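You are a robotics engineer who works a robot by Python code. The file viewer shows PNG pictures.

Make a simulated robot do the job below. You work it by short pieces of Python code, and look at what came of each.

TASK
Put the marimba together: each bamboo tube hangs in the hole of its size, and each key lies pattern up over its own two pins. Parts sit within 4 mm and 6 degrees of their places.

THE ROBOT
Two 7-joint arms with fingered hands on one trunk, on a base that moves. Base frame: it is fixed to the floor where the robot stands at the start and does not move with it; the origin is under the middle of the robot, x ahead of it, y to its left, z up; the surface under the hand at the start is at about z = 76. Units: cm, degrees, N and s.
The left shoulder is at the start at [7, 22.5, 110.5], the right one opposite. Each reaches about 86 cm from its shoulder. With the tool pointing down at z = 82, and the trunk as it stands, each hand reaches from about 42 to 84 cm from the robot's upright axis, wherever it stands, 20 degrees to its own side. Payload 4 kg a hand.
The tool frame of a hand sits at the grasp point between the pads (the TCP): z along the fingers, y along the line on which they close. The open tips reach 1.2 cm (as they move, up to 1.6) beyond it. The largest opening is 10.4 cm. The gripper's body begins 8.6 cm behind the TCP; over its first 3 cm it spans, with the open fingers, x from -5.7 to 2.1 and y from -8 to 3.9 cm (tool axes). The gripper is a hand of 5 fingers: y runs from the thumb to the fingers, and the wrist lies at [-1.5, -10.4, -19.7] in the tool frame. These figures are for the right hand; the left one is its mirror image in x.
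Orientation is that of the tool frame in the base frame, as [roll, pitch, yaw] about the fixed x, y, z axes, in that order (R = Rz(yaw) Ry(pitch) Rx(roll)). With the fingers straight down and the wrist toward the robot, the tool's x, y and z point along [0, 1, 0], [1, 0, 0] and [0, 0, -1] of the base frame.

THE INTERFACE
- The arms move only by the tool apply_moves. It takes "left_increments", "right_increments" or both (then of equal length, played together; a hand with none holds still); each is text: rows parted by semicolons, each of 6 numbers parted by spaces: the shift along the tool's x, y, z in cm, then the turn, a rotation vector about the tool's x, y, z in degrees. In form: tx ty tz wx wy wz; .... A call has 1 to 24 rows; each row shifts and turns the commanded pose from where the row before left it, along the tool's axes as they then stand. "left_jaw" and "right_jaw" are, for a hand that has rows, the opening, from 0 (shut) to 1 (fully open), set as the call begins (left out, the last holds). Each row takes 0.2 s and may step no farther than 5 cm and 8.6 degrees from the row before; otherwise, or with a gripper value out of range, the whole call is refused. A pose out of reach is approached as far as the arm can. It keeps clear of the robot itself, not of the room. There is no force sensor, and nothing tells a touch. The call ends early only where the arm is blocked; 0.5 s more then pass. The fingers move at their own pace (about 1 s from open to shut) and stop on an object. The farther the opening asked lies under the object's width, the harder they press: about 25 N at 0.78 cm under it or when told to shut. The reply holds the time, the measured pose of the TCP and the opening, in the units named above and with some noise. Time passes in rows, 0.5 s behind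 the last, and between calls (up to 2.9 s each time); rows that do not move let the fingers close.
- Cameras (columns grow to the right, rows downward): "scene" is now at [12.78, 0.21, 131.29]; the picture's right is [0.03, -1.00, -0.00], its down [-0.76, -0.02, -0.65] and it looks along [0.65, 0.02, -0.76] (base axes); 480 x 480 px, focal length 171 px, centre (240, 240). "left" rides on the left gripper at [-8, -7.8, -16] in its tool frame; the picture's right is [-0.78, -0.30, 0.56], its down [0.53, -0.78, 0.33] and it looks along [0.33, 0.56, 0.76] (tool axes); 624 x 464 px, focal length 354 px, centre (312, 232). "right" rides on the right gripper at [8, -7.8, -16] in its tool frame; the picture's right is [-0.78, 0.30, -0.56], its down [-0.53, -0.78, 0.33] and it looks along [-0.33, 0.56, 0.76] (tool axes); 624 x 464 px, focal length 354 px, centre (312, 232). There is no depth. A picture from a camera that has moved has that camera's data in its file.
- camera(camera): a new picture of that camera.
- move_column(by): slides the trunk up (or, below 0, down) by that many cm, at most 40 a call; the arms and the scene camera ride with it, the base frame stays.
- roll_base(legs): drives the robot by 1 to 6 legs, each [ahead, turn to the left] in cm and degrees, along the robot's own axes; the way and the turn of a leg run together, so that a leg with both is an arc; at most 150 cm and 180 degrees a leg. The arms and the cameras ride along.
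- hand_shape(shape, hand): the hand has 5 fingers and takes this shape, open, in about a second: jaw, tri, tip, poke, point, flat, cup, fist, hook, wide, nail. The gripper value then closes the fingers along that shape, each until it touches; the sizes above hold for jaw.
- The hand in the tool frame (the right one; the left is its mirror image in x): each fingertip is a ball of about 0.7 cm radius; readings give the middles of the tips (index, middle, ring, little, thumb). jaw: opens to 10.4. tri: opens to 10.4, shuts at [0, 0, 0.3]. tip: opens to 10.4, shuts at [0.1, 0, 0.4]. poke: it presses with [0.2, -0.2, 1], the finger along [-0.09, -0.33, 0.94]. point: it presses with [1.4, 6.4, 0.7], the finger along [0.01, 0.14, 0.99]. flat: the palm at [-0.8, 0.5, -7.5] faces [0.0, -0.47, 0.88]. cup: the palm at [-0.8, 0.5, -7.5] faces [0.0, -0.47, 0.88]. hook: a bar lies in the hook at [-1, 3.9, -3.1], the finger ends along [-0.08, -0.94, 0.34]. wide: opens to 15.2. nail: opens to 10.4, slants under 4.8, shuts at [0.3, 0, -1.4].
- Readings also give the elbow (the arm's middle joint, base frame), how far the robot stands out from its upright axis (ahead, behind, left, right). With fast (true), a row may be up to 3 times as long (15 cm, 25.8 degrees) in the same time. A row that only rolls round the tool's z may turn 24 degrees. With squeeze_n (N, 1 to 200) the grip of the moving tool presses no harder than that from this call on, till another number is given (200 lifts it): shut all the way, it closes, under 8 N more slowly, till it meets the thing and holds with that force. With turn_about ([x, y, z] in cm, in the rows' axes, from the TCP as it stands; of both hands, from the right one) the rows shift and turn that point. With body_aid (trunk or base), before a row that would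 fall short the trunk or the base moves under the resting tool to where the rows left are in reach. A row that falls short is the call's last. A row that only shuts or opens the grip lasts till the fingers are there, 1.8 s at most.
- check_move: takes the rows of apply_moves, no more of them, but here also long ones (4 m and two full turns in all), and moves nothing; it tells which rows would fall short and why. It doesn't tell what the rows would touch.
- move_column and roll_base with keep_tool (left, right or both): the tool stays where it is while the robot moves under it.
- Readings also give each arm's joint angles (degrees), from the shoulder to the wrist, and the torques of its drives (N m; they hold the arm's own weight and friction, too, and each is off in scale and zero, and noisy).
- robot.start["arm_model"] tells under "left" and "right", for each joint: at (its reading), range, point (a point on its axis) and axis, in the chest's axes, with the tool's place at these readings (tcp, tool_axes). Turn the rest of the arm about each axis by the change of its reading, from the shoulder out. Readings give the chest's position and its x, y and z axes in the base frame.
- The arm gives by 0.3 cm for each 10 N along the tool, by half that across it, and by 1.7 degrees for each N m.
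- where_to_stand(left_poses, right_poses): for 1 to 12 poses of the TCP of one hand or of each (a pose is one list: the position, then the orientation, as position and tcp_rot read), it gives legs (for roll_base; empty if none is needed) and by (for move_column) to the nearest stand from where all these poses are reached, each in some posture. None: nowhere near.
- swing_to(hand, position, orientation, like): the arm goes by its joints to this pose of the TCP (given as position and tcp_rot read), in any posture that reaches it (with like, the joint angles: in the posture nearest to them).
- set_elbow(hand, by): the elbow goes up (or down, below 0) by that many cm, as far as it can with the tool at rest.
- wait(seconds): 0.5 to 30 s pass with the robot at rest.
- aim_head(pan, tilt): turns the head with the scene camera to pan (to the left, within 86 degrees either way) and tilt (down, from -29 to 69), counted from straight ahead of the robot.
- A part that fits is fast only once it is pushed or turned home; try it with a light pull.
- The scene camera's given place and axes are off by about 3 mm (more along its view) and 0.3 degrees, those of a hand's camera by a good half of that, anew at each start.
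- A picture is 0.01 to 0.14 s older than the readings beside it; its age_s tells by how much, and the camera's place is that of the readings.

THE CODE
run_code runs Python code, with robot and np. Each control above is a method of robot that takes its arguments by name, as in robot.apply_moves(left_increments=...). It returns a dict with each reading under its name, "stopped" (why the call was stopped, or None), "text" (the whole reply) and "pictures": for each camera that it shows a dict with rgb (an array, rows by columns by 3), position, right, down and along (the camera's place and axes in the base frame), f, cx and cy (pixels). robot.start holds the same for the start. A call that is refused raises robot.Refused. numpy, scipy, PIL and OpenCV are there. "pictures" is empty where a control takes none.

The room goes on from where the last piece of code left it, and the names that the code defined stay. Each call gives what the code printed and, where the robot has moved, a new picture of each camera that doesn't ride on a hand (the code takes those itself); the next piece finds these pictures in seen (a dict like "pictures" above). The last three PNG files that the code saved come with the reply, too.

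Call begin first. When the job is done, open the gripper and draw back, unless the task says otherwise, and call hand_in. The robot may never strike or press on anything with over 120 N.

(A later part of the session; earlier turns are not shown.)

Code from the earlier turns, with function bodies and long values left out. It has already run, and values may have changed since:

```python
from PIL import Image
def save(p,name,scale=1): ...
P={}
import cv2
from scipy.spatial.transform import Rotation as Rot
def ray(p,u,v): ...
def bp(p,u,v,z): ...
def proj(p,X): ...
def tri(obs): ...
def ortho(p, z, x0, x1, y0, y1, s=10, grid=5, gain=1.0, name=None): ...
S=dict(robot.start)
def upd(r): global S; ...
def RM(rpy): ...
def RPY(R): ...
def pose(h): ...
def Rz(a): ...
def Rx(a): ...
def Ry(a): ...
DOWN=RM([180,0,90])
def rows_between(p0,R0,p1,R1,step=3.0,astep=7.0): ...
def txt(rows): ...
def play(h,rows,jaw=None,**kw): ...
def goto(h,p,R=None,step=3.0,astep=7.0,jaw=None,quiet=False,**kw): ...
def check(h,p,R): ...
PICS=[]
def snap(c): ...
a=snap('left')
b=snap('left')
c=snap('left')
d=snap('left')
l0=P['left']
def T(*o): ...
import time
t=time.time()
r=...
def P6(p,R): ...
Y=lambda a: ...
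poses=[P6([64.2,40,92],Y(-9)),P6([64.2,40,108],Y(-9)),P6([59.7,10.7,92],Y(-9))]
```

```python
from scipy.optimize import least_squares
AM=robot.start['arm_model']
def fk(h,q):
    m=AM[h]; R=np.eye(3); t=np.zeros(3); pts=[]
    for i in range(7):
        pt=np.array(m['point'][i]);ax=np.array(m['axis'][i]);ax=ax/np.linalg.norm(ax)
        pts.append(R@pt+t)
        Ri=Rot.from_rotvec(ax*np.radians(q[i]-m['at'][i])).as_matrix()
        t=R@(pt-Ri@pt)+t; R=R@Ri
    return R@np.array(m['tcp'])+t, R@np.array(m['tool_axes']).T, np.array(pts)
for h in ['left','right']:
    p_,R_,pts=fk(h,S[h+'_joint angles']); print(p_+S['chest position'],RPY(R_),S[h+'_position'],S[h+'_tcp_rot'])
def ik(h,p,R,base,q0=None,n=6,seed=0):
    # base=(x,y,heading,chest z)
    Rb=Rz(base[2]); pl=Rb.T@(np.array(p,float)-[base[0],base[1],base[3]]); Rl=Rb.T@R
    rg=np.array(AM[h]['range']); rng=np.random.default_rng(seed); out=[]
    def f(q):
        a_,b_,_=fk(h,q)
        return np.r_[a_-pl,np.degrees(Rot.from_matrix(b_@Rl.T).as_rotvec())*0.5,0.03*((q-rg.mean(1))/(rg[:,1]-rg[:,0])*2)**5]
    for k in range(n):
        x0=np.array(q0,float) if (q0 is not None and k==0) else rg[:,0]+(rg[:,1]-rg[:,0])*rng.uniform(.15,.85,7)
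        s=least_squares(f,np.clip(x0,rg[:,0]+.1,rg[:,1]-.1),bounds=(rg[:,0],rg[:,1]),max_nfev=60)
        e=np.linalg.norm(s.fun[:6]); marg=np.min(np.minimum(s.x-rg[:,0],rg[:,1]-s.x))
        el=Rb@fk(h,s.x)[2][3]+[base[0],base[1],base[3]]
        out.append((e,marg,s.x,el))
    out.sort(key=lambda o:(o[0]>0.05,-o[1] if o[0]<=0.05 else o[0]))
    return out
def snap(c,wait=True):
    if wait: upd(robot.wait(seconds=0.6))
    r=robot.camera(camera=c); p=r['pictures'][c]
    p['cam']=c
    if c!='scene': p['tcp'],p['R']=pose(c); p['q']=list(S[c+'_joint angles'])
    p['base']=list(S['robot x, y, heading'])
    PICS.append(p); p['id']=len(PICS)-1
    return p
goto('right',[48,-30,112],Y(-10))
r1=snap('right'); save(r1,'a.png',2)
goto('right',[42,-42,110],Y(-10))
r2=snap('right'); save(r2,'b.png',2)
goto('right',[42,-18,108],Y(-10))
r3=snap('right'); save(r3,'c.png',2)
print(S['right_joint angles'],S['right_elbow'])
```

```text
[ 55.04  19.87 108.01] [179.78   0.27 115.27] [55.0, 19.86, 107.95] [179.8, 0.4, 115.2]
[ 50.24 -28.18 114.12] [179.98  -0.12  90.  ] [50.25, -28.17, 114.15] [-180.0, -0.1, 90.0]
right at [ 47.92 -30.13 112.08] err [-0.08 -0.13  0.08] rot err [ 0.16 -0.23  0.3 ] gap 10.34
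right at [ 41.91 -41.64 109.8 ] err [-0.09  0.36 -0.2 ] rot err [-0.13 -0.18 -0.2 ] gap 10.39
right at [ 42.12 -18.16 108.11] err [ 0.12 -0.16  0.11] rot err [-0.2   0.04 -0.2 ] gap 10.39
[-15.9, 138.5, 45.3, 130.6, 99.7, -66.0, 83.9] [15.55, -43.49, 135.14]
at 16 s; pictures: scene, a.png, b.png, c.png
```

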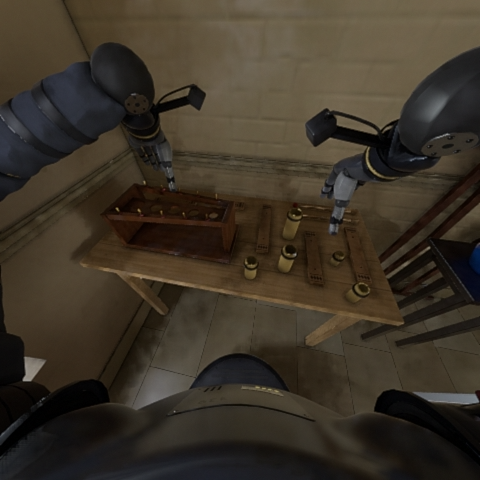

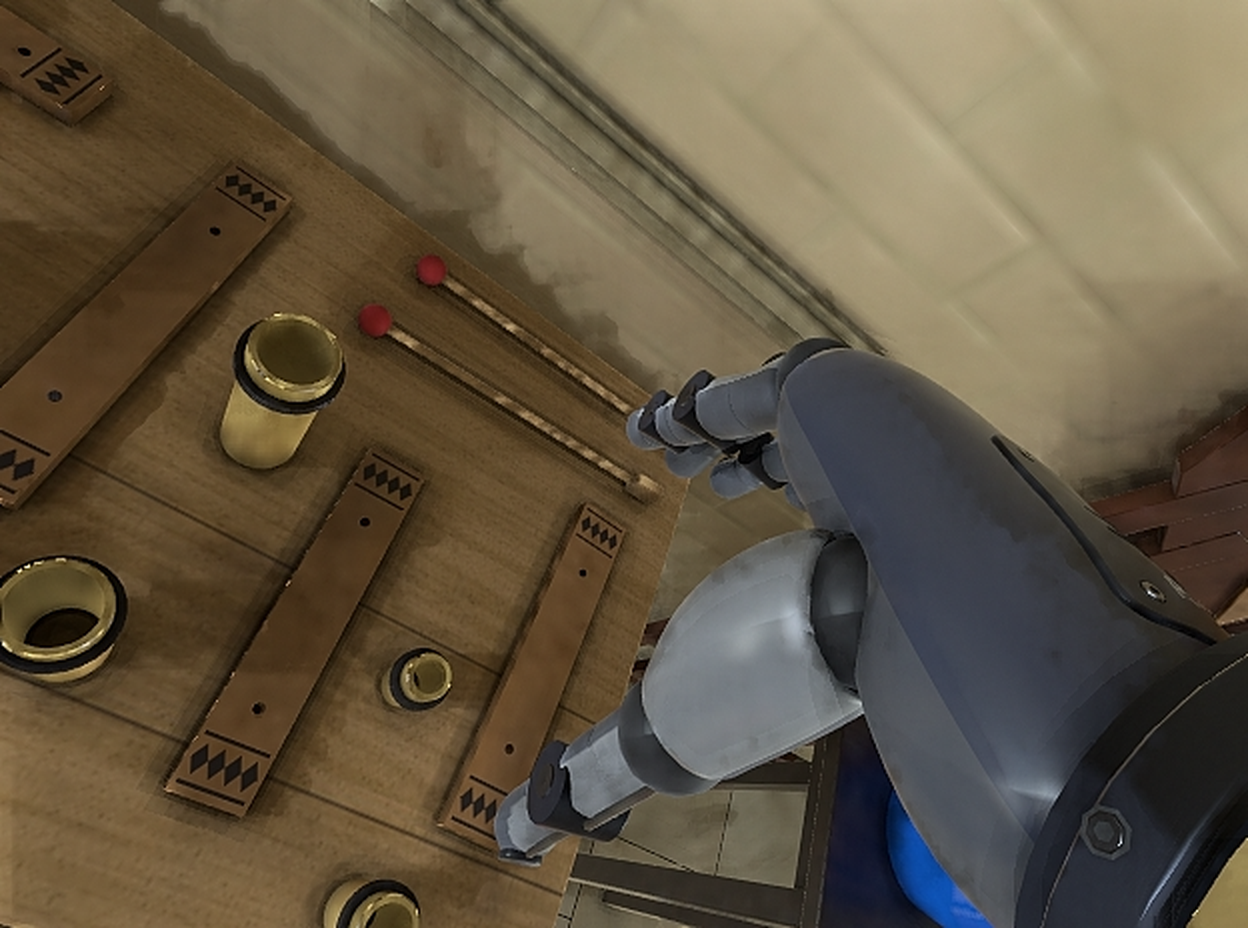

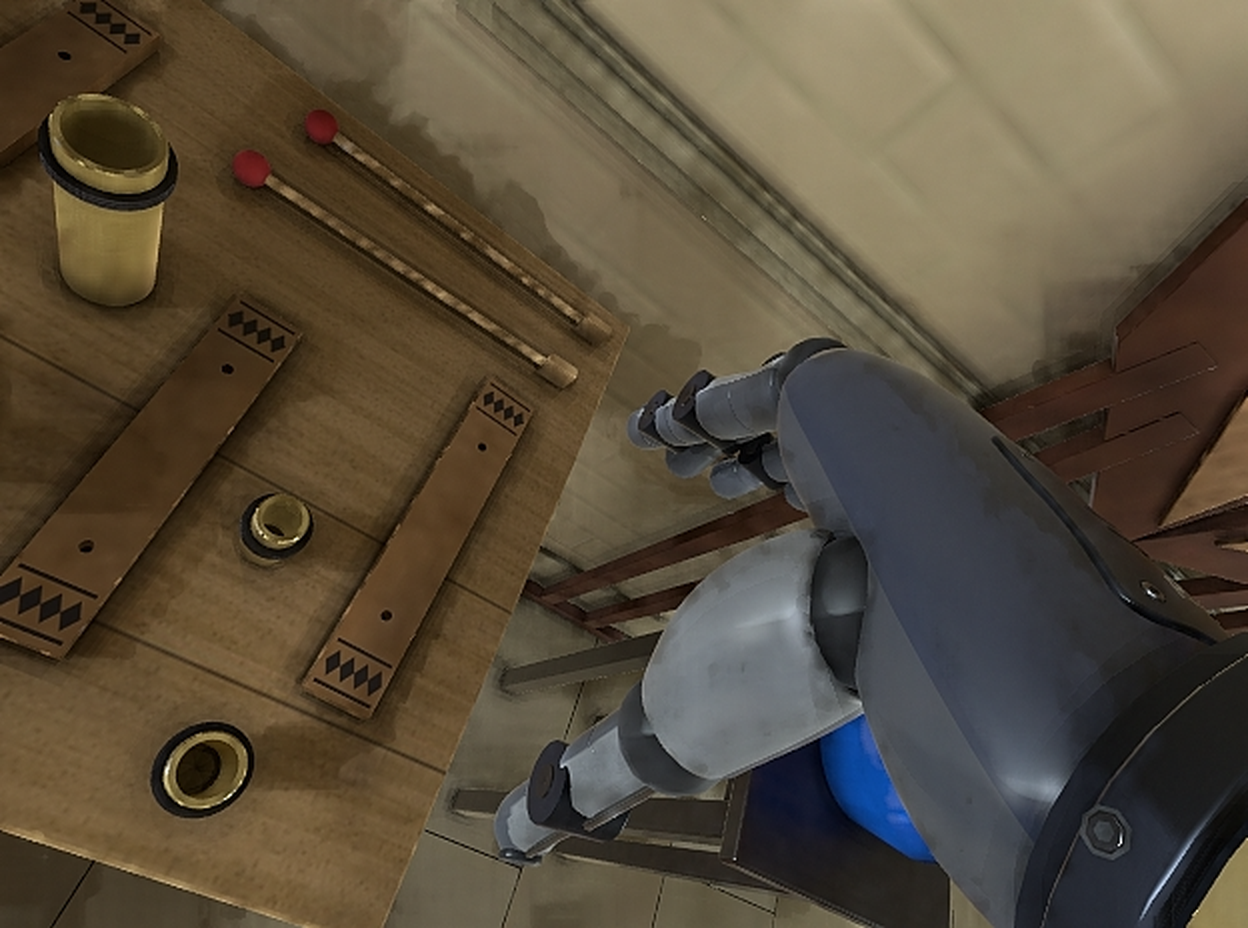

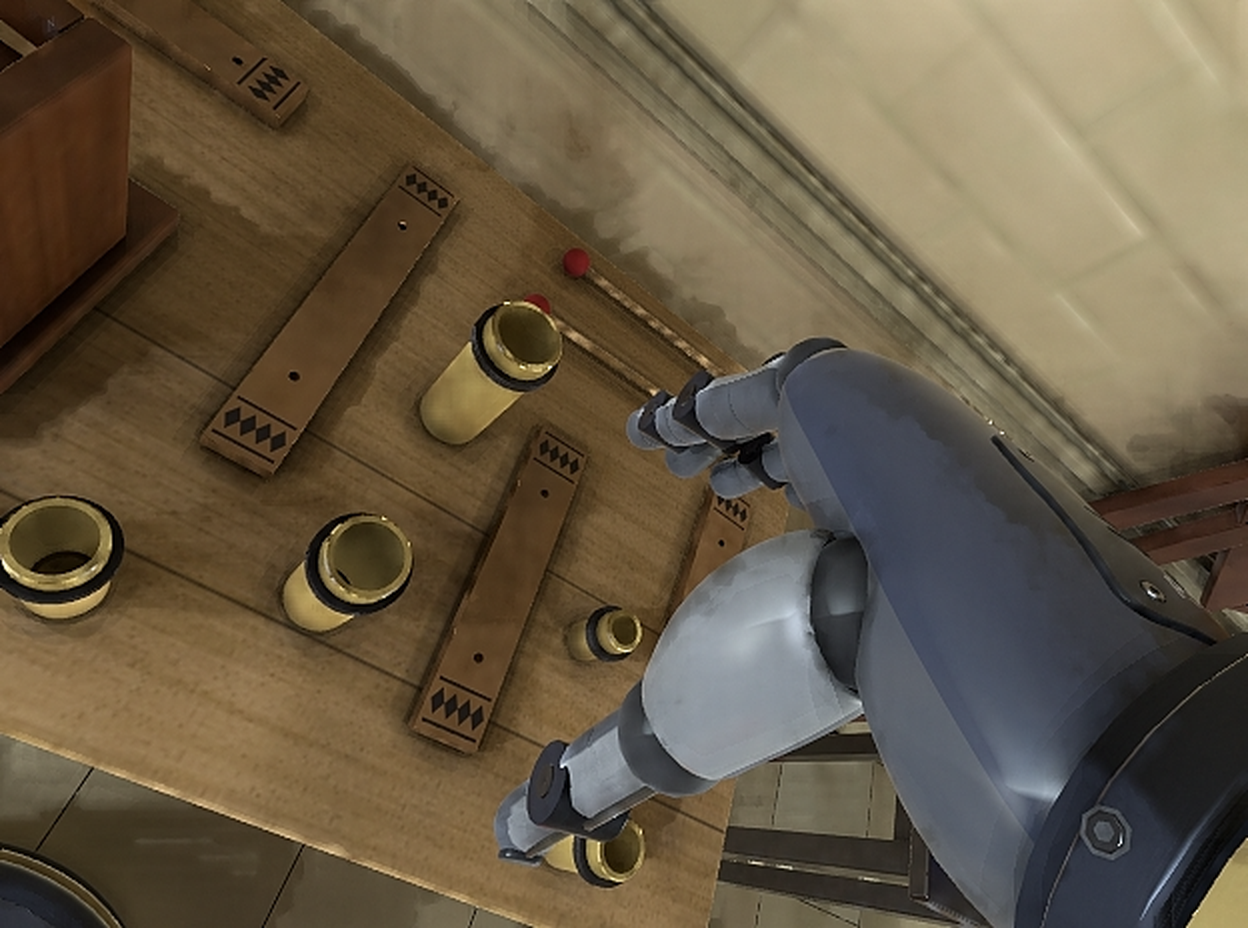

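```python
def T(*o): 
    X,e=tri([(p,u/s,v/s) for p,s,u,v in o]); return X,np.array(e).ravel()
r0=P['right']
print('T1',*T((r1,2,294,355),(r2,2,110,137),(r3,2,526,338),(r0,1.5,264,312)))
print('T2',*T((r1,2,57,610),(r3,2,366,560),(r0,1.5,68,473)))
print('T3',*T((r3,2,56,542),(P['scene'],4,645+360,447+600)))
print('T4',*T((r2,2,207,768),(r3,2,615,850)))
print('T5',*T((r1,2,428,677),(r2,2,281,519),(r3,2,621,632),(r0,1.5,318,553)))
def dark(p,u,v,rad=7):
    g=p['rgb'].astype(float).sum(2)
    for it in range(3):
        u0,v0=int(u),int(v)
        w=g[v0-rad:v0+rad+1,u0-rad:u0+rad+1]
        yy,xx=np.mgrid[v0-rad:v0+rad+1,u0-rad:u0+rad+1]+.5
        rr=np.hypot(xx-u,yy-v)
        bg=np.median(w[(rr>rad-2)&(rr<=rad)])
        d=np.clip((bg-w)/bg-0.15,0,0.35)*(rr<rad-1)
        u,v=(d*xx).sum()/d.sum(),(d*yy).sum()/d.sum()
    return u,v
KH={'k1f':[(r1,2,215,231),(r2,2,64,55),(r3,2,402,225),(r0,1.5,224,215),(l0,1.5,831,132)],
'k1n':[(r1,2,55,396),(r3,2,294,376),(r0,1.5,97,317)],
'k3f':[(r1,2,364,522),(r2,2,228,369),(r3,2,544,493),(r0,1.5,293,432)],
'k3n':[(r1,2,258,708),(r2,2,86,546),(r3,2,478,657),(r0,1.5,195,560)],
'k2f':[(r1,2,583,573),(r2,2,482,447),(r3,2,721,543),(r0,1.5,445,490)],
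'k2n':[(r1,2,509,748),(r2,2,386,615)],
'k5b':[(r1,2,24,51),(r3,2,237,61),(r0,1.5,123,87)]}
KP={}
for k,o in KH.items():
    oo=[(p,*dark(p,u/s,v/s,6)) for p,s,u,v in o if p['cam']=='right']
    X,e=tri(oo); KP[k]=X; print(k,X,np.array(e).ravel())
for k in '123': print(k,np.linalg.norm(KP[f'k{k}f']-KP[f'k{k}n']))
Image.fromarray(r2['rgb']).crop((0,230,200,350)).resize((1200,720),Image.BICUBIC).save('a.png')
```

```text
T1 [ 63.74 -19.98  88.89] [ 0.6  0.4  0.1  0.9  0.6 -0.3 -1.1 -0.8]
T2 [ 47.65 -15.76  85.9 ] [-0.2  0.9  0.  -0.3  0.2 -0.5]
T3 [44.6  -2.73 83.11] [-0.6 -0.6  0.2  0.1]
T4 [ 36.58 -36.53  82.38] [-0.6  1.4  0.2 -1.2]
T5 [ 50.3  -35.19  81.14] [-0.4  0.2  0.1  0.5  0.1 -1.2 -0.1  0.7]
k1f [ 77.33 -11.25  76.92] [ 0.1  0.4  0.5  0.2  0.3 -0.2 -0.7 -0.5]
k1n [60.99 -8.84 76.63] [ 0.4  0.4  0.  -0.2 -0.4 -0.3]
k3f [ 60.21 -28.73  76.97] [ 0.1  0.3  0.3  0.3  0.3 -0.4 -0.6 -0.2]
k3n [ 46.49 -26.73  77.03] [-0.   0.4  0.2  0.3  0.2 -0.5 -0.5 -0.1]
k2f [ 62.65 -46.93  77.09] [ 0.   0.3  0.2  0.1  0.2 -0.2 -0.3 -0.3]
k2n [ 47.83 -43.9   77.04] [-0.1  0.1  0.1 -0.1]
k5b [83.87  4.02 76.69] [ 0.7  0.7  0.1 -0.1 -0.6 -0.6]
1 16.522017201798707
2 15.12271096218614
3 13.85886076316114
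at 16 s; pictures: a.png
```

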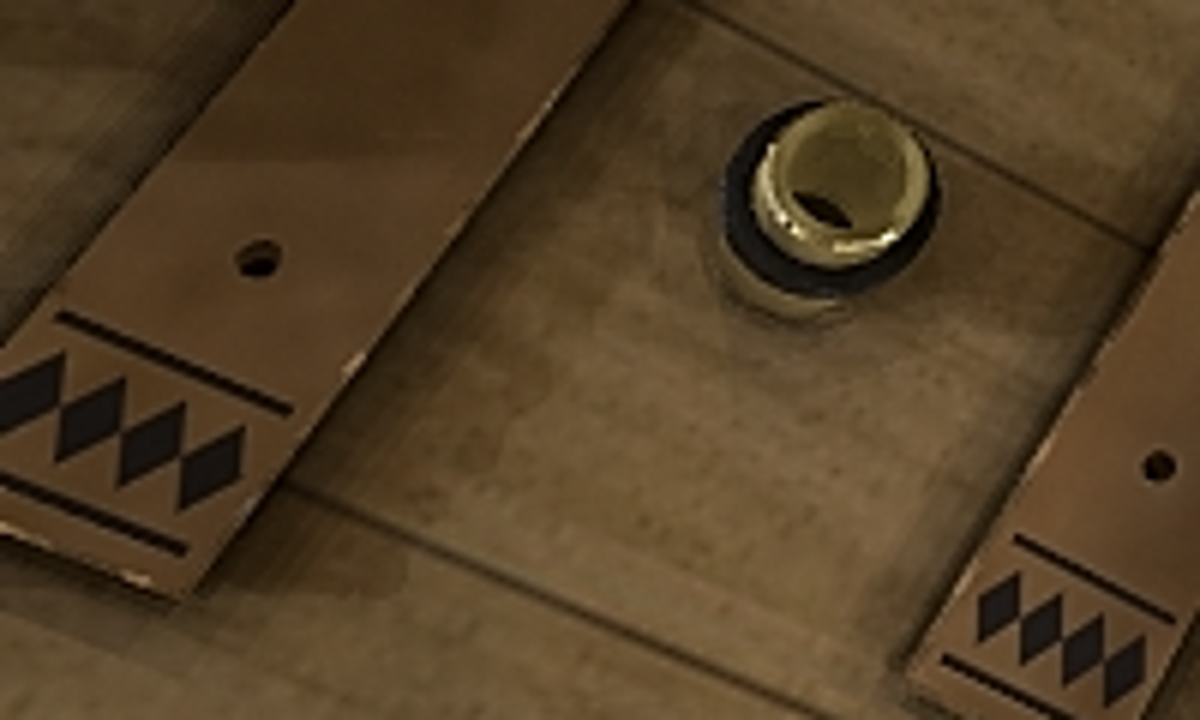

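```python
tests={'K1pl':([64.2,40,95],Y(81)),'K1up':([64.2,40,101],Y(81)),'K5pl':([59.7,10.7,95],Y(81)),'k2':([55,-45.5,77],Y(79)),'k1':([69,-10,77],Y(82)),'k5':([84.4,9.5,77],Y(-4)),
'H1':([64.2,40,92],Y(-9)),'H1_30':([64.2,40,92],Y(30)),'H1up':([64.2,40,107],Y(30)),'T4':([36.6,-36.5,82],Y(-9)),'T3':([44.6,-2.7,82],Y(-9))}
for base in [(15,10,15,110.5),(12,12,30,110.5),(15,20,20,110.5)]:
    print(base)
    for k,(p_,R_) in tests.items():
        o=ik('right',p_,R_,base,q0=[60,30,30,80,-40,90,0],n=4)[0]
        print('  ',k,round(o[0],2),round(o[1],1),o[2].round(0),o[3].round(0))
```

```text
(15, 10, 15, 110.5)
   K1pl 0.0 12.8 [ 124.   -9. -134.   73.  -21.   28.  156.] [ 53.   3. 127.]
   K1up 0.0 14.4 [ 128.   -7. -131.   70.  -21.   35.  158.] [ 52.   2. 130.]
   K5pl 0.0 4.0 [ 137.   44. -139.  124.  -59.   27.  168.] [ 50. -27. 128.]
   k2 0.0 43.3 [ 51. 102. -94.  69. -26.  72.  56.] [ 32. -43. 114.]
   k1 0.0 45.9 [ 77.  75. -99.  98. -62.  46. 119.] [ 46. -38. 108.]
   k5 0.0 38.2 [  86.   30. -109.   79.   50.  -61.   87.] [ 60. -17. 108.]
   H1 0.0 5.9 [ 98. -17. -99.  64.  66. -93. 105.] [ 54.   9. 115.]
   H1_30 0.0 19.4 [ 93.  -4. -92.  79.  59. -76.  73.] [ 58.   3. 112.]
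   H1up 0.0 17.9 [114.  -5. -91.  71.  80. -77.  65.] [ 55.   3. 124.]
   T4 0.0 8.3 [  -5.  132. -107.  136.   99.   55.    3.] [ 35. -34. 131.]
   T3 9.17 0.0 [ -11.    3.  -39.  144.  133.  115. -144.] [ 23. -12.  78.]
(12, 12, 30, 110.5)
   K1pl 0.0 2.9 [  55.    2.  -23.   89. -140.  101.  169.] [54. 10. 93.]
   K1up 0.0 5.4 [ 135.   13. -142.   87.  -26.   29.  160.] [ 53.   3. 132.]
   K5pl 0.0 14.2 [-10. 123.   3. 130. -53.  28. 156.] [ 48. -25. 128.]
   k2 0.0 33.2 [  20.  102. -110.   51.   21.   82.   28.] [ 44. -33. 115.]
   k1 0.0 46.5 [ 59.  96. -87.  98. -49.  44. 104.] [ 45. -33. 111.]
   k5 0.0 29.7 [  81.   56. -102.   89. -134.   62.  -95.] [ 60. -17. 107.]
   H1 0.0 19.7 [ 101.    8. -103.   83. -112.   95.  -67.] [ 59.  10. 116.]
   H1_30 0.0 38.2 [ 97.  21. -96.  96.  59. -77.  80.] [ 61.   3. 114.]
   H1up 0.0 37.4 [ 118.   19.  -99.   88.  -98.   78. -109.] [ 58.   3. 125.]
   T4 0.0 15.9 [  -0.  123. -131.  124.   96.   69.   15.] [ 42. -29. 127.]
   T3 12.99 0.0 [ -17.   26.  -28.  144.  150.  115. -117.] [ 30. -19.  81.]
(15, 20, 20, 110.5)
   K1pl 0.0 4.4 [ 134.   10. -143.   98.  -20.   18.  151.] [ 54.   6. 132.]
   K1up 0.0 8.2 [ 138.   12. -139.   96.  -22.   27.  155.] [ 53.   4. 134.]
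   K5pl 0.0 13.8 [-10. 127.   1. 130. -36.  28. 133.] [ 43. -22. 130.]
   k2 0.0 8.7 [ 14.  82. -85.  11.   1. 103.  36.] [ 42. -29. 104.]
   k1 0.0 52.2 [ 25.  90. -50.  92. -50.  53.  98.] [ 42. -29. 110.]
   k5 0.0 41.0 [  84.   53. -106.   92.   46.  -58.   82.] [ 58. -15. 108.]
   H1 0.0 25.3 [ 108.    6. -108.   96. -106.   90.  -61.] [ 59.  11. 120.]
   H1_30 0.0 37.5 [ 97.  20. -95. 106.  59. -78.  81.] [ 62.   3. 114.]
   H1up 0.0 37.9 [119.  19. -96.  98.  83. -77.  72.] [ 59.   3. 126.]
   T4 0.0 23.2 [  -5.  124. -119.  113.   90.   64.   24.] [ 40. -25. 127.]
   T3 11.82 0.0 [ 115.   44.  137.  144.  -48.  -77. -172.] [ 57. -14. 119.]
at 16 s; pictures: none, as the robot has not moved
```

```python
Z=[np.zeros(6)]
ims=[]
for sh in ['tri','tip','jaw']:
    upd(robot.hand_shape(shape=sh,hand='right'))
    print(sh,S['right_finger_gap'],S['right_fingertips'])
    for j in [0.6,0.42,0.25]:
        play('right',Z,jaw=j)
        print('  ',j,S['right_finger_gap'],S['right_fingertips'])
        if j==0.42:
            p=snap('right'); ims.append(p['rgb'][120:464,200:624])
            p=snap('scene'); ims.append(cv2.resize(p['rgb'][120:249,260:419],(424,344),interpolation=cv2.INTER_CUBIC))
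Image.fromarray(np.vstack([np.hstack(ims[0::2]),np.hstack(ims[1::2])])).save('a.png')
print(pose('right'))
```

```text
tri 10.18 [[0.78, 5.82, 0.23], [-0.84, 5.87, 0.42], [-2.52, -0.68, -5.21], [-3.66, -0.87, -5.56], [-0.04, -5.88, 0.19]]
   0.6 6.2 [[0.85, 3.8, 0.44], [-0.91, 3.77, 0.37], [-2.48, -0.71, -5.55], [-3.57, -0.84, -6.25], [-0.01, -3.92, 0.27]]
   0.42 4.33 [[0.87, 2.89, 0.4], [-0.81, 2.89, 0.4], [-2.46, -0.81, -5.59], [-3.57, -0.84, -6.25], [-0.04, -3.05, 0.28]]
   0.25 2.63 [[0.87, 2.02, 0.4], [-0.89, 2.03, 0.43], [-2.64, -0.72, -5.58], [-3.57, -0.84, -6.25], [0.01, -2.14, 0.35]]
tip 9.14 [[0.07, 5.75, 0.24], [-0.91, -0.36, -4.43], [-2.52, -0.74, -5.49], [-3.57, -0.84, -6.25], [0.06, -5.9, 0.17]]
   0.6 6.3 [[0.0, 3.76, 0.39], [-0.89, -0.37, -4.68], [-2.52, -0.74, -5.49], [-3.57, -0.84, -6.25], [0.01, -4.04, 0.32]]
   0.42 4.44 [[0.07, 2.72, 0.38], [-0.89, -0.37, -4.68], [-2.52, -0.74, -5.49], [-3.57, -0.84, -6.25], [0.03, -3.03, 0.32]]
   0.25 2.34 [[0.0, 1.81, 0.27], [-0.89, -0.37, -4.68], [-2.46, -0.72, -5.51], [-3.57, -0.84, -6.25], [-0.03, -1.94, 0.31]]
jaw 9.63 [[0.49, 5.65, 0.44], [-1.02, 5.32, 0.56], [-2.69, 5.29, 0.19], [-4.44, 4.89, -1.51], [-0.02, -5.73, 0.27]]
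   0.6 6.04 [[0.53, 3.81, 0.34], [-1.04, 3.79, 0.36], [-2.71, 3.91, 0.03], [-4.25, 4.13, -1.22], [-0.01, -3.54, 0.29]]
   0.42 4.21 [[0.57, 2.83, 0.4], [-1.11, 2.92, 0.39], [-2.66, 2.91, 0.05], [-4.24, 3.19, -1.24], [0.09, -2.88, 0.25]]
   0.25 2.5 [[0.63, 1.94, 0.37], [-1.03, 1.95, 0.48], [-2.68, 2.08, -0.02], [-4.33, 2.33, -1.21], [-0.05, -1.99, 0.26]]
(array([ 42.03, -18.12, 108.08]), array([[ 0.18,  0.98, -0.  ],
       [ 0.98, -0.18, -0.  ],
       [-0.  , -0.  , -1.  ]]))
at 33 s; pictures: scene, a.png
```

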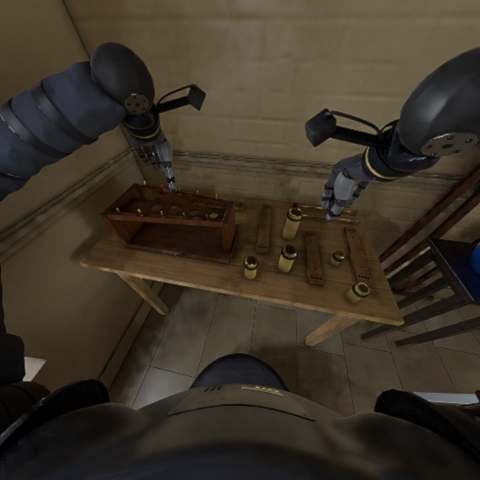

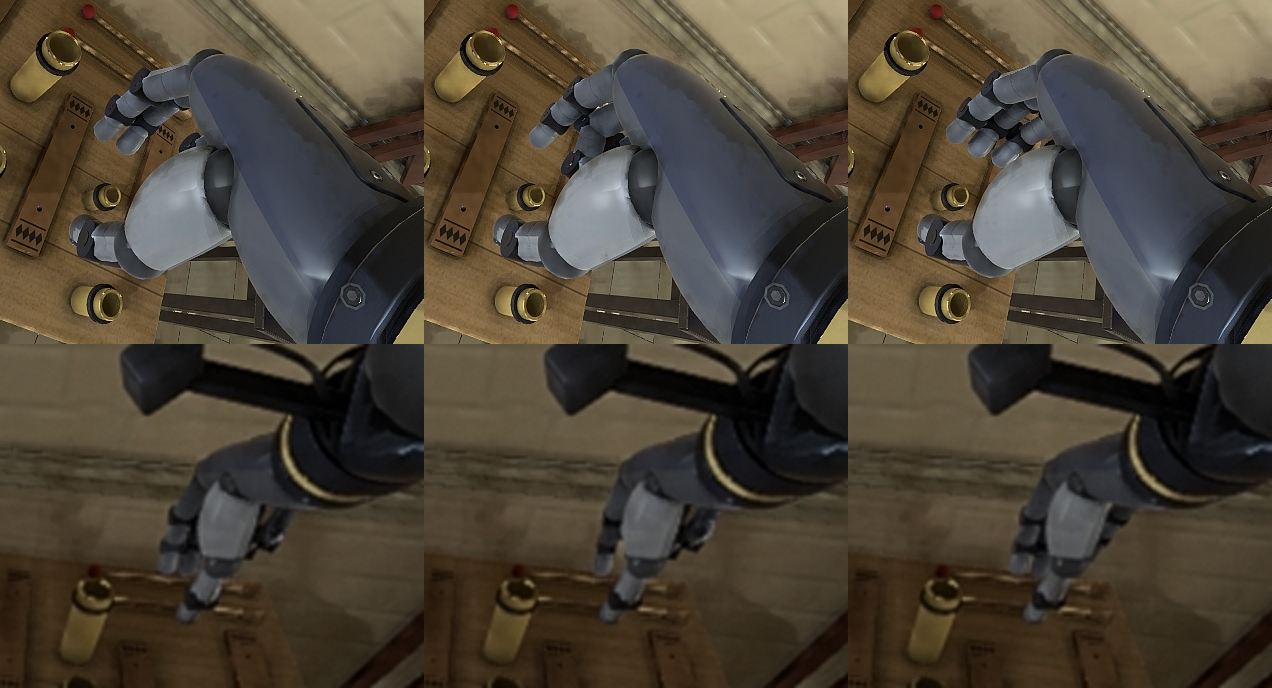

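```python
upd(robot.hand_shape(shape='tri',hand='right'))
views=[([52,-24,100],Y(-10)),([58,-36,99],Y(25)),([56,-30,100],Y(55)),([60,-25,100],Y(82)),([62,-40,98],Y(82))]
CAL=[r0,r1,r2,r3]
ims=[]
for p_,R_ in views:
    t=check('right',p_,R_)
    if not t.startswith('every'): print(t); continue
    goto('right',p_,R_,jaw=1.0)
    p=snap('right'); CAL.append(p); ims.append(p['rgb']); print(S['right_joint angles'],S['right_elbow'])
while len(ims)<6: ims.append(ims[0]*0)
Image.fromarray(np.vstack([np.hstack(ims[0:2]),np.hstack(ims[2:4]),np.hstack(ims[4:6])])).save('a.png')
```

```text
right at [ 52.04 -24.14 100.07] err [ 0.04 -0.14  0.07] rot err [ 0.31  0.05 -0.2 ] gap 9.76
[-33.6, 133.7, 38.3, 119.2, 81.6, -56.7, 78.1] [21.64, -45.31, 129.21]
right at [ 58.01 -35.86  98.85] err [ 0.01  0.14 -0.15] rot err [ 0.13 -0.05 -0.  ] gap 9.76
[-44.8, 117.7, 43.2, 92.9, 112.0, -47.2, -4.8] [19.73, -51.12, 121.16]
right at [ 56.11 -30.01 100.01] err [ 0.11 -0.01  0.01] rot err [0.14 0.02 0.2 ] gap 9.76
[-52.7, 120.1, 54.1, 89.6, 129.9, -56.9, -38.4] [22.21, -50.27, 120.36]
right at [ 60.1  -24.99 100.12] err [0.1  0.01 0.12] rot err [-0.18  0.13  0.1 ] gap 9.76
[-65.1, 136.5, 62.4, 67.4, 144.1, -72.5, -68.7] [30.51, -44.14, 120.28]
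right hand would fall short: row 1 (row 1: joint 1, 5 at its end (1 is at the shoulder); short by 0.5 cm and 0.0 degrees; another posture of the arm reaches the last pose; with body_aid the robot looks for a place from which the rows are in reach)
right fingertips at the last pose, as now bent (base frame): [[61.9, -34.0, 97.8], [63.7, -34.2, 97.7], [64.3, -41.0, 103.6], [65.4, -41.3, 104.2], [61.1, -45.9, 98.0]]
at 43 s; pictures: scene, a.png
```

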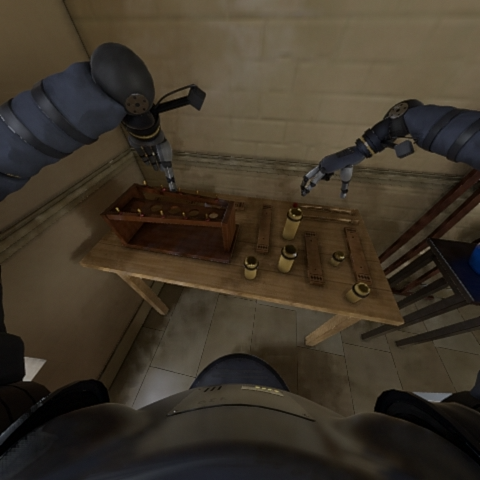

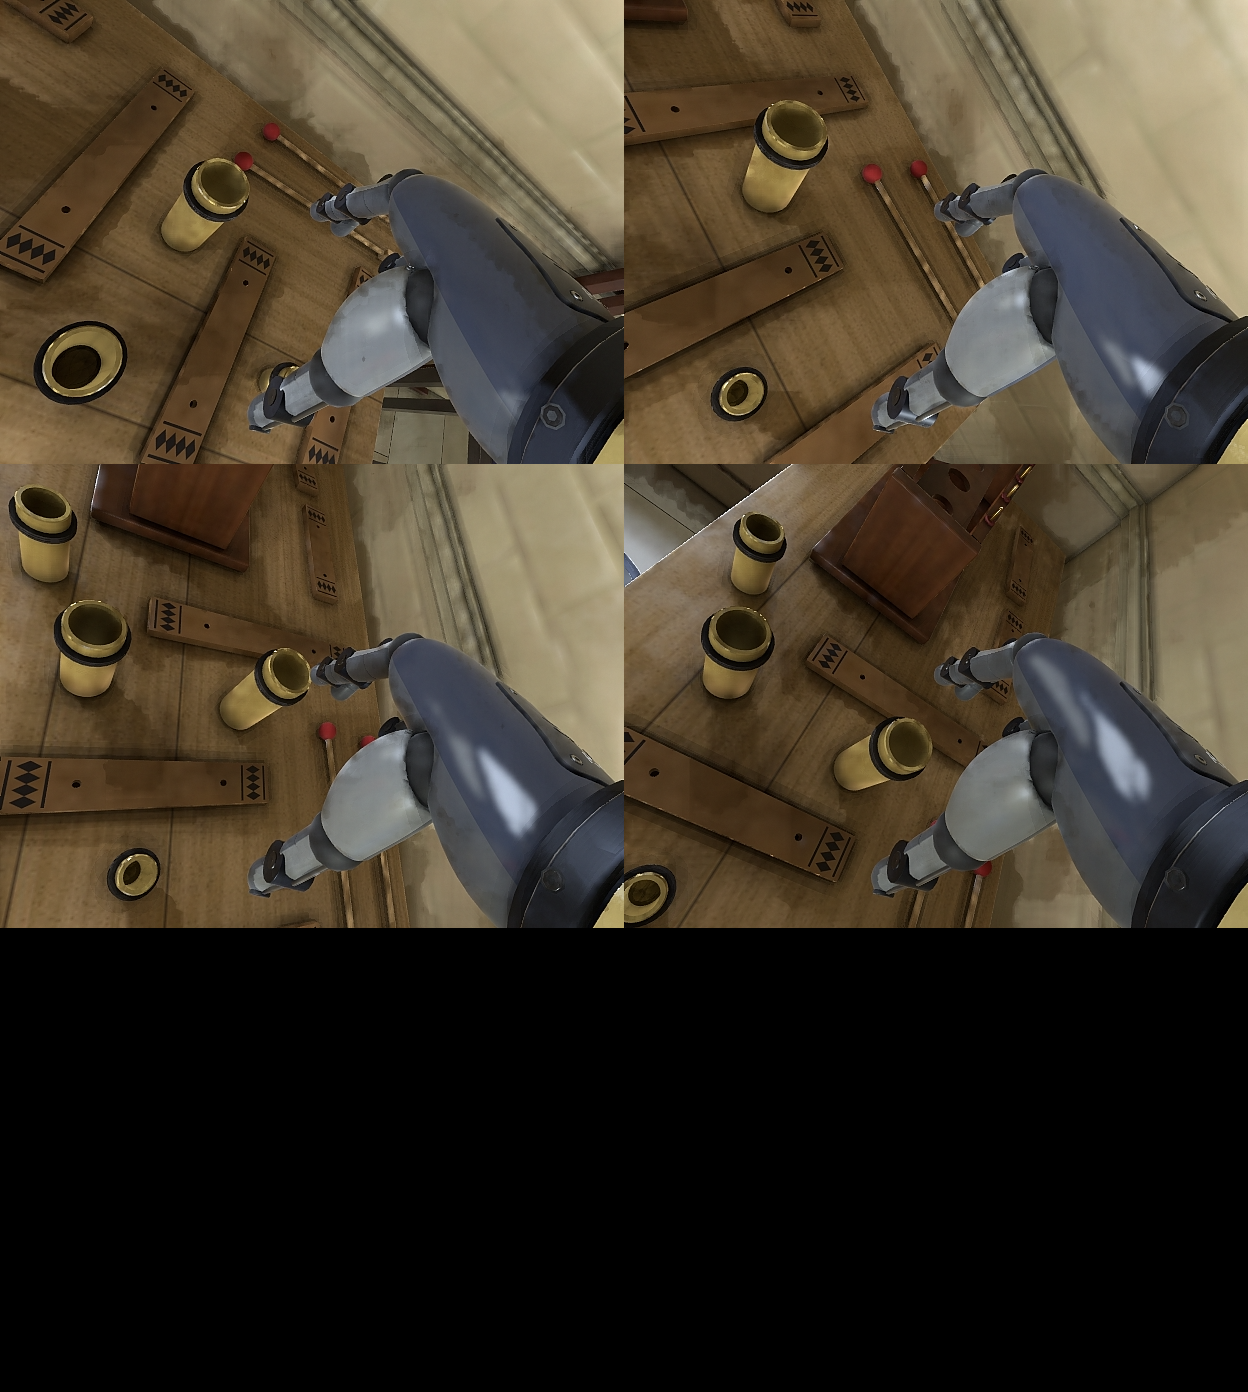

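```python
def patch(p,C,ex,ey,hx,hy,s=20):
    xs=(np.arange(int(2*hx*s))+.5)/s-hx; ys=(np.arange(int(2*hy*s))+.5)/s-hy
    pts=C+xs[None,:,None]*ex+ys[:,None,None]*ey
    uv=proj(p,pts).astype(np.float32)
    ok=(uv[...,0].min()>0)&(uv[...,1].min()>0)&(uv[...,0].max()<p['rgb'].shape[1])&(uv[...,1].max()<p['rgb'].shape[0])
    return cv2.remap(p['rgb'],uv[...,0]-.5,uv[...,1]-.5,cv2.INTER_CUBIC,borderMode=cv2.BORDER_REPLICATE),ok
KP['k5a']=np.array([84.79,14.96,77.]);KP['k4a']=np.array([85.92,41.9,77.]);KP['k4b']=np.array([85.4,29.46,77.])
KEYS={1:('k1n','k1f'),2:('k2n','k2f'),3:('k3n','k3f'),4:('k4b','k4a'),5:('k5b','k5a')}
ims=[]
for k,pp in [(1,CAL[4]),(3,CAL[6]),(2,r2),(5,d)]:
    A,B=KP[KEYS[k][0]].copy(),KP[KEYS[k][1]].copy();A[2]=B[2]=77.0
    ex=(B-A)/np.linalg.norm(B-A);ey=np.cross(ex,[0,0,1.])
    im,_=patch(pp,(A+B)/2,ex,ey,16.5,3.5,40); im=im.copy()
    for t in range(-16,17): cv2.line(im,(int(660+t*40),0),(int(660+t*40),20 if t%5 else 40),(0,255,255),1)
    for t in range(-3,4): cv2.line(im,(640,140+t*40),(680,140+t*40),(0,255,255),1)
    ims.append(im)
Image.fromarray(np.vstack(ims)).save('a.png')
```

```text
at 43 s; pictures: a.png
```

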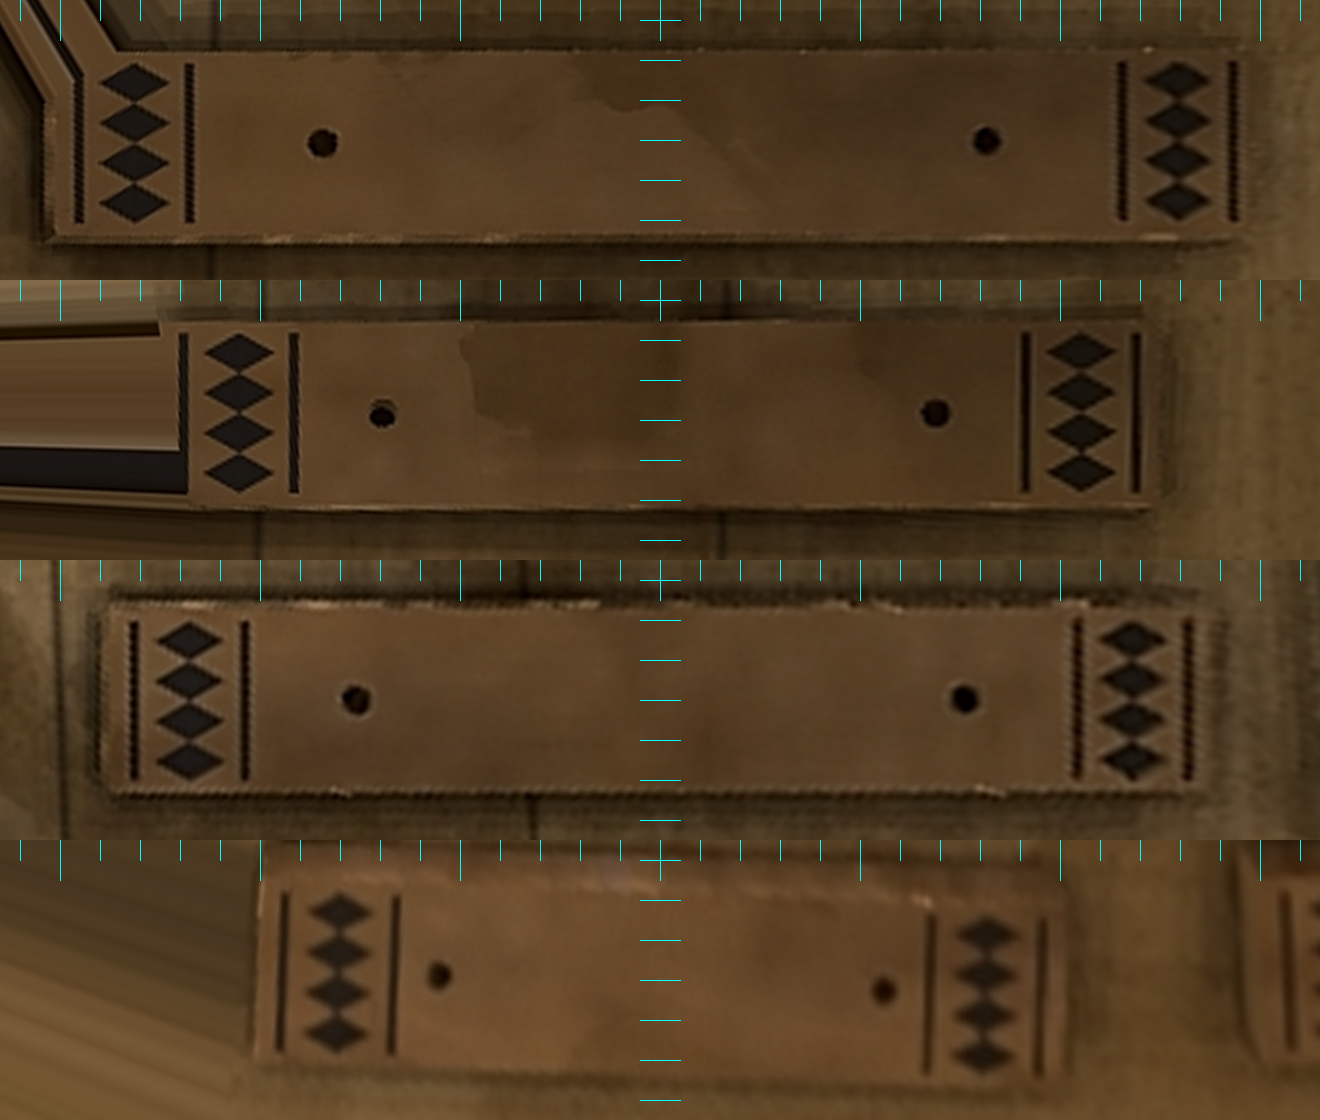

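```python
KL={1:30.,2:27.5,3:25.,4:22.5,5:20.}
def make_tpl(s=20,hx=1.75,hy=2.1):
    ss=s*8
    xs=(np.arange(int(2*hx*ss))+.5)/ss-hx; ys=(np.arange(int(2*hy*ss))+.5)/ss-hy
    X,Yy=np.meshgrid(xs,ys); m=np.zeros_like(X,bool)
    for cy in [-1.5,-.5,.5,1.5]: m|=(np.abs(X)/.9+np.abs(Yy-cy)/.5<1)
    m|=(np.abs(np.abs(X)-1.38)<.12)&(np.abs(Yy)<2)
    t=cv2.resize((1-m).astype(np.float32),(int(2*hx*s),int(2*hy*s)),interpolation=cv2.INTER_AREA)
    return cv2.GaussianBlur(t,(0,0),1.2)
TPL=make_tpl()
def subpix(r):
    j,i=np.unravel_index(np.argmax(r),r.shape)
    if i in (0,r.shape[1]-1) or j in (0,r.shape[0]-1): return i,j,-1
    dx=(r[j,i-1]-r[j,i+1])/(2*(r[j,i-1]-2*r[j,i]+r[j,i+1])); dy=(r[j-1,i]-r[j+1,i])/(2*(r[j-1,i]-2*r[j,i]+r[j+1,i]))
    return i+dx,j+dy,r[j,i]
def find_pat(p,C,ex,ey,m=0.45):
    if (C-p['position'])@p['along']<3: return None
    im,ok=patch(p,C,ex,ey,1.75+m,2.1+m,20)
    _,ok=patch(p,C,ex,ey,1.6,2.0,2)
    if not ok: return None
    r=cv2.matchTemplate(im[...,0].astype(np.float32),TPL,cv2.TM_CCOEFF_NORMED)
    i,j,sc=subpix(r)
    X=C+ex*(i-(r.shape[1]-1)/2)/20+ey*(j-(r.shape[0]-1)/2)/20
    return proj(p,X),sc,X
KEY={}
for k in KEYS:
    A,B=KP[KEYS[k][0]].copy(),KP[KEYS[k][1]].copy();A[2]=B[2]=77.0
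    KEY[k]=((A+B)/2,(B-A)/np.linalg.norm(B-A))
KEY[5]=(np.array([84.5,9.5,77]),Rz(-4)@np.array([0,1.,0]))
def collect(pics):
    O=[]
    for p in pics:
        for k,(C,ex) in KEY.items():
            ey=np.cross(ex,[0,0,1.])
            for sg in (-1,1):
                f=find_pat(p,C+ex*sg*(KL[k]/2-1.97),ex,ey)
                if f and f[1]>0.8: O.append((p,(k,sg),f[0],f[1],f[2]))
    return O
OBS=collect(CAL)
for o in OBS: print(o[0]['id'],o[1],o[2],round(float(o[3]),2),o[4])
```

```text
2 (1, -1) [ 33.8  236.23] 0.98 [56.19 -8.27 77.  ]
2 (1, 1) [169.08 128.24] 0.96 [ 81.99 -12.05  77.  ]
2 (2, -1) [230.53 441.42] 0.95 [ 43.69 -43.2   77.  ]
2 (2, 1) [307.83 307.43] 0.98 [ 66.8  -47.94  77.  ]
2 (3, -1) [108.55 401.13] 0.97 [ 42.96 -26.29  77.  ]
2 (3, 1) [209.16 269.49] 0.96 [ 63.79 -29.31  77.  ]
7 (1, 1) [125.58  96.86] 0.95 [ 82.07 -11.89  77.  ]
7 (2, -1) [242.49 404.19] 0.85 [ 43.75 -43.11  77.  ]
7 (2, 1) [299.86 266.56] 0.97 [ 66.86 -47.81  77.  ]
7 (3, -1) [112.38 383.96] 0.97 [ 42.99 -26.19  77.  ]
7 (3, 1) [193.86 240.93] 0.97 [ 63.84 -29.2   77.  ]
8 (2, -1) [177.1  336.59] 0.95 [ 43.71 -43.09  77.  ]
8 (2, 1) [251.92 204.66] 0.98 [ 66.83 -47.78  77.  ]
8 (3, 1) [128.52 165.82] 0.96 [ 63.8  -29.17  77.  ]
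9 (1, -1) [127.8  214.79] 0.98 [56.11 -8.14 77.  ]
9 (1, 1) [213.56  95.76] 0.95 [ 81.94 -11.91  77.  ]
9 (2, 1) [366.1  253.55] 0.83 [ 66.72 -47.84  77.  ]
9 (3, -1) [228.84 354.67] 0.98 [ 42.87 -26.2   77.  ]
9 (3, 1) [279.72 228.6 ] 0.97 [ 63.73 -29.21  77.  ]
16 (1, 1) [172.81  85.92] 0.97 [ 81.96 -11.96  77.  ]
16 (3, 1) [256.63 257.96] 0.97 [ 63.77 -29.25  77.  ]
17 (1, 1) [225.91  89.09] 0.95 [ 81.95 -11.8   77.  ]
17 (3, 1) [195.24 256.12] 0.96 [ 63.78 -29.1   77.  ]
18 (1, -1) [168.35 152.58] 0.97 [56.2 -8.  77. ]
18 (3, -1) [ 26.15 320.13] 0.92 [ 42.96 -26.04  77.  ]
18 (3, 1) [253.14 318.41] 0.97 [ 63.8  -29.05  77.  ]
18 (4, -1) [307.71  15.65] 0.9 [85.44 26.49 77.  ]
18 (5, 1) [316.74  52.39] 0.87 [85.33 17.54 77.  ]
19 (1, -1) [206.45 191.59] 0.98 [56.23 -7.71 77.  ]
at 43 s; pictures: none, as the robot has not moved
```

```python
DELTA={'left':np.zeros(6),'right':np.zeros(6),'scene':np.zeros(6)}
def raw(p):
    if 'raw' not in p: p['raw']=(np.array(p['position']),np.stack([p['right'],p['down'],p['along']],1))
    return p['raw']
def corr(p,dl):
    t,R=raw(p); R=Rot.from_matrix(R).as_matrix()
    R2=R@Rot.from_rotvec(np.radians(dl[3:])).as_matrix()
    return dict(position=t+R@dl[:3],right=R2[:,0],down=R2[:,1],along=R2[:,2],f=p['f'],cx=p['cx'],cy=p['cy'])
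def apply_cal():
    for p in PICS: p.update(corr(p,DELTA[p['cam']]))
def BA(OBS,cams=('right',),sig=0.25,verbose=True):
    names=sorted(set(o[1] for o in OBS),key=str)
    X0={n:np.mean([o[4] for o in OBS if o[1]==n],0) for n in names}
    nc=6*len(cams)
    def un(x):
        dl=dict(DELTA); dl.update({c:x[6*i:6*i+6] for i,c in enumerate(cams)})
        return dl,{n:np.r_[x[nc+1+2*i:nc+3+2*i],x[nc]] for i,n in enumerate(names)}
    def f(x):
        dl,X=un(x); cp={}
        r=[]
        for o in OBS:
            p=o[0]
            if p['id'] not in cp: cp[p['id']]=corr(p,dl[p['cam']])
            r.append((proj(cp[p['id']],X[o[1]])-o[2])/sig)
        return np.r_[np.concatenate(r),x[:nc]/0.2]
    x0=np.r_[np.zeros(nc),77,np.concatenate([X0[n][:2] for n in names])]
    s=least_squares(f,x0,loss='soft_l1')
    cov=np.linalg.inv(s.jac.T@s.jac); dl,X=un(s.x)
    res=s.fun[:2*len(OBS)].reshape(-1,2)*sig
    print('delta',s.x[:nc].round(3).tolist(),'z',s.x[nc],'sd',np.sqrt(np.diag(cov))[:nc+1],'rms',res.std())
    if verbose:
        for i in sorted(set(o[0]['id'] for o in OBS)):
            m=[j for j,o in enumerate(OBS) if o[0]['id']==i]; print(i,res[m].mean(0),res[m].std(0),len(m))
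    return dl,X
dl,XP=BA(OBS)
for k in (1,2,3): print(k,np.linalg.norm(XP[(k,1)]-XP[(k,-1)]),(XP[(k,1)]+XP[(k,-1)])/2)
```

```text
delta [0.003, 0.053, -0.017, 0.008, -0.182, 0.064] z 77.02640784414382 sd [0.14 0.1  0.16 0.09 0.11 0.08 0.22] rms 0.38525496955197175
2 [-0.58 -0.3 ] [0.19 0.13] 6
7 [0.07 0.6 ] [0.05 0.19] 5
8 [0.09 0.23] [0.07 0.2 ] 3
9 [ 0.36 -0.17] [0.04 0.15] 5
16 [-0.3   0.02] [0.01 0.02] 2
17 [ 0.25 -0.01] [0.12 0.01] 2
18 [ 0.03 -0.04] [0.04 0.07] 5
19 [-1.03  1.02] [0. 0.] 1
1 26.044245656157756 [68.93 -9.92 77.03]
2 23.49493750220595 [ 55.13 -45.28  77.03]
3 21.02223043176964 [ 53.23 -27.57  77.03]
at 43 s; pictures: none, as the robot has not moved
```

```python
DELTA['right']=dl['right']; apply_cal()
TB={1:np.array([63.74,-19.98,88.89]),2:np.array([47.65,-15.76,85.9]),3:np.array([44.6,-2.73,83.11]),4:np.array([36.58,-36.53,82.38]),5:np.array([50.3,-35.19,81.14])}
def circ(C,r,n=90): 
    t=np.linspace(0,2*np.pi,n+1); return np.asarray(C)+r*np.stack([np.cos(t),np.sin(t),0*t],1)
def crop_overlay(p,C,half,curves=(),out=420,gain=1.0,pts=()):
    uv=proj(p,C); sc=out/(2*half)
    M=np.array([[sc,0,-(uv[0]-half)*sc+.5*sc-.5],[0,sc,-(uv[1]-half)*sc+.5*sc-.5]])
    im=cv2.warpAffine(p['rgb'],M,(out,out),flags=cv2.INTER_CUBIC)
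    im=np.clip(im*float(gain),0,255).astype(np.uint8)
    for cv_,col in curves:
        q=(proj(p,cv_)-(uv-half))*sc-.5
        for a_ in q[::2]: cv2.circle(im,(int(a_[0]*16),int(a_[1]*16)),10,col,-1,cv2.LINE_AA,4)
    for X,col in pts:
        q=(proj(p,X)-(uv-half))*sc-.5
        cv2.drawMarker(im,(int(round(q[0])),int(round(q[1]))),col,cv2.MARKER_CROSS,10,1)
    return im
TR={1:2.3,2:2.1,3:1.9,4:1.65,5:1.4}
def tube_curves(C,r,zb=75.9):
    return [(circ(C,r),(0,255,255)),(circ(C-[0,0,1.5],r+.45),(255,0,255)),(circ([C[0],C[1],zb],r),(0,255,0))]
def tile(ims,n):
    ims=list(ims)
    while len(ims)%n: ims.append(ims[0]*0)
    return Image.fromarray(np.vstack([np.hstack(ims[i:i+n]) for i in range(0,len(ims),n)]))
sel=[(1,16),(1,17),(1,8),(2,18),(2,19),(2,16),(3,18),(3,19),(3,9),(4,8),(5,17),(5,8)]
tile([crop_overlay(PICS[i],TB[k]-[0,0,(TB[k][2]-76)*.4],{1:70,2:65,3:60,4:40,5:40}[k],tube_curves(TB[k],TR[k])) for k,i in sel],3).save('a.png')
```

```text
at 43 s; pictures: a.png
```

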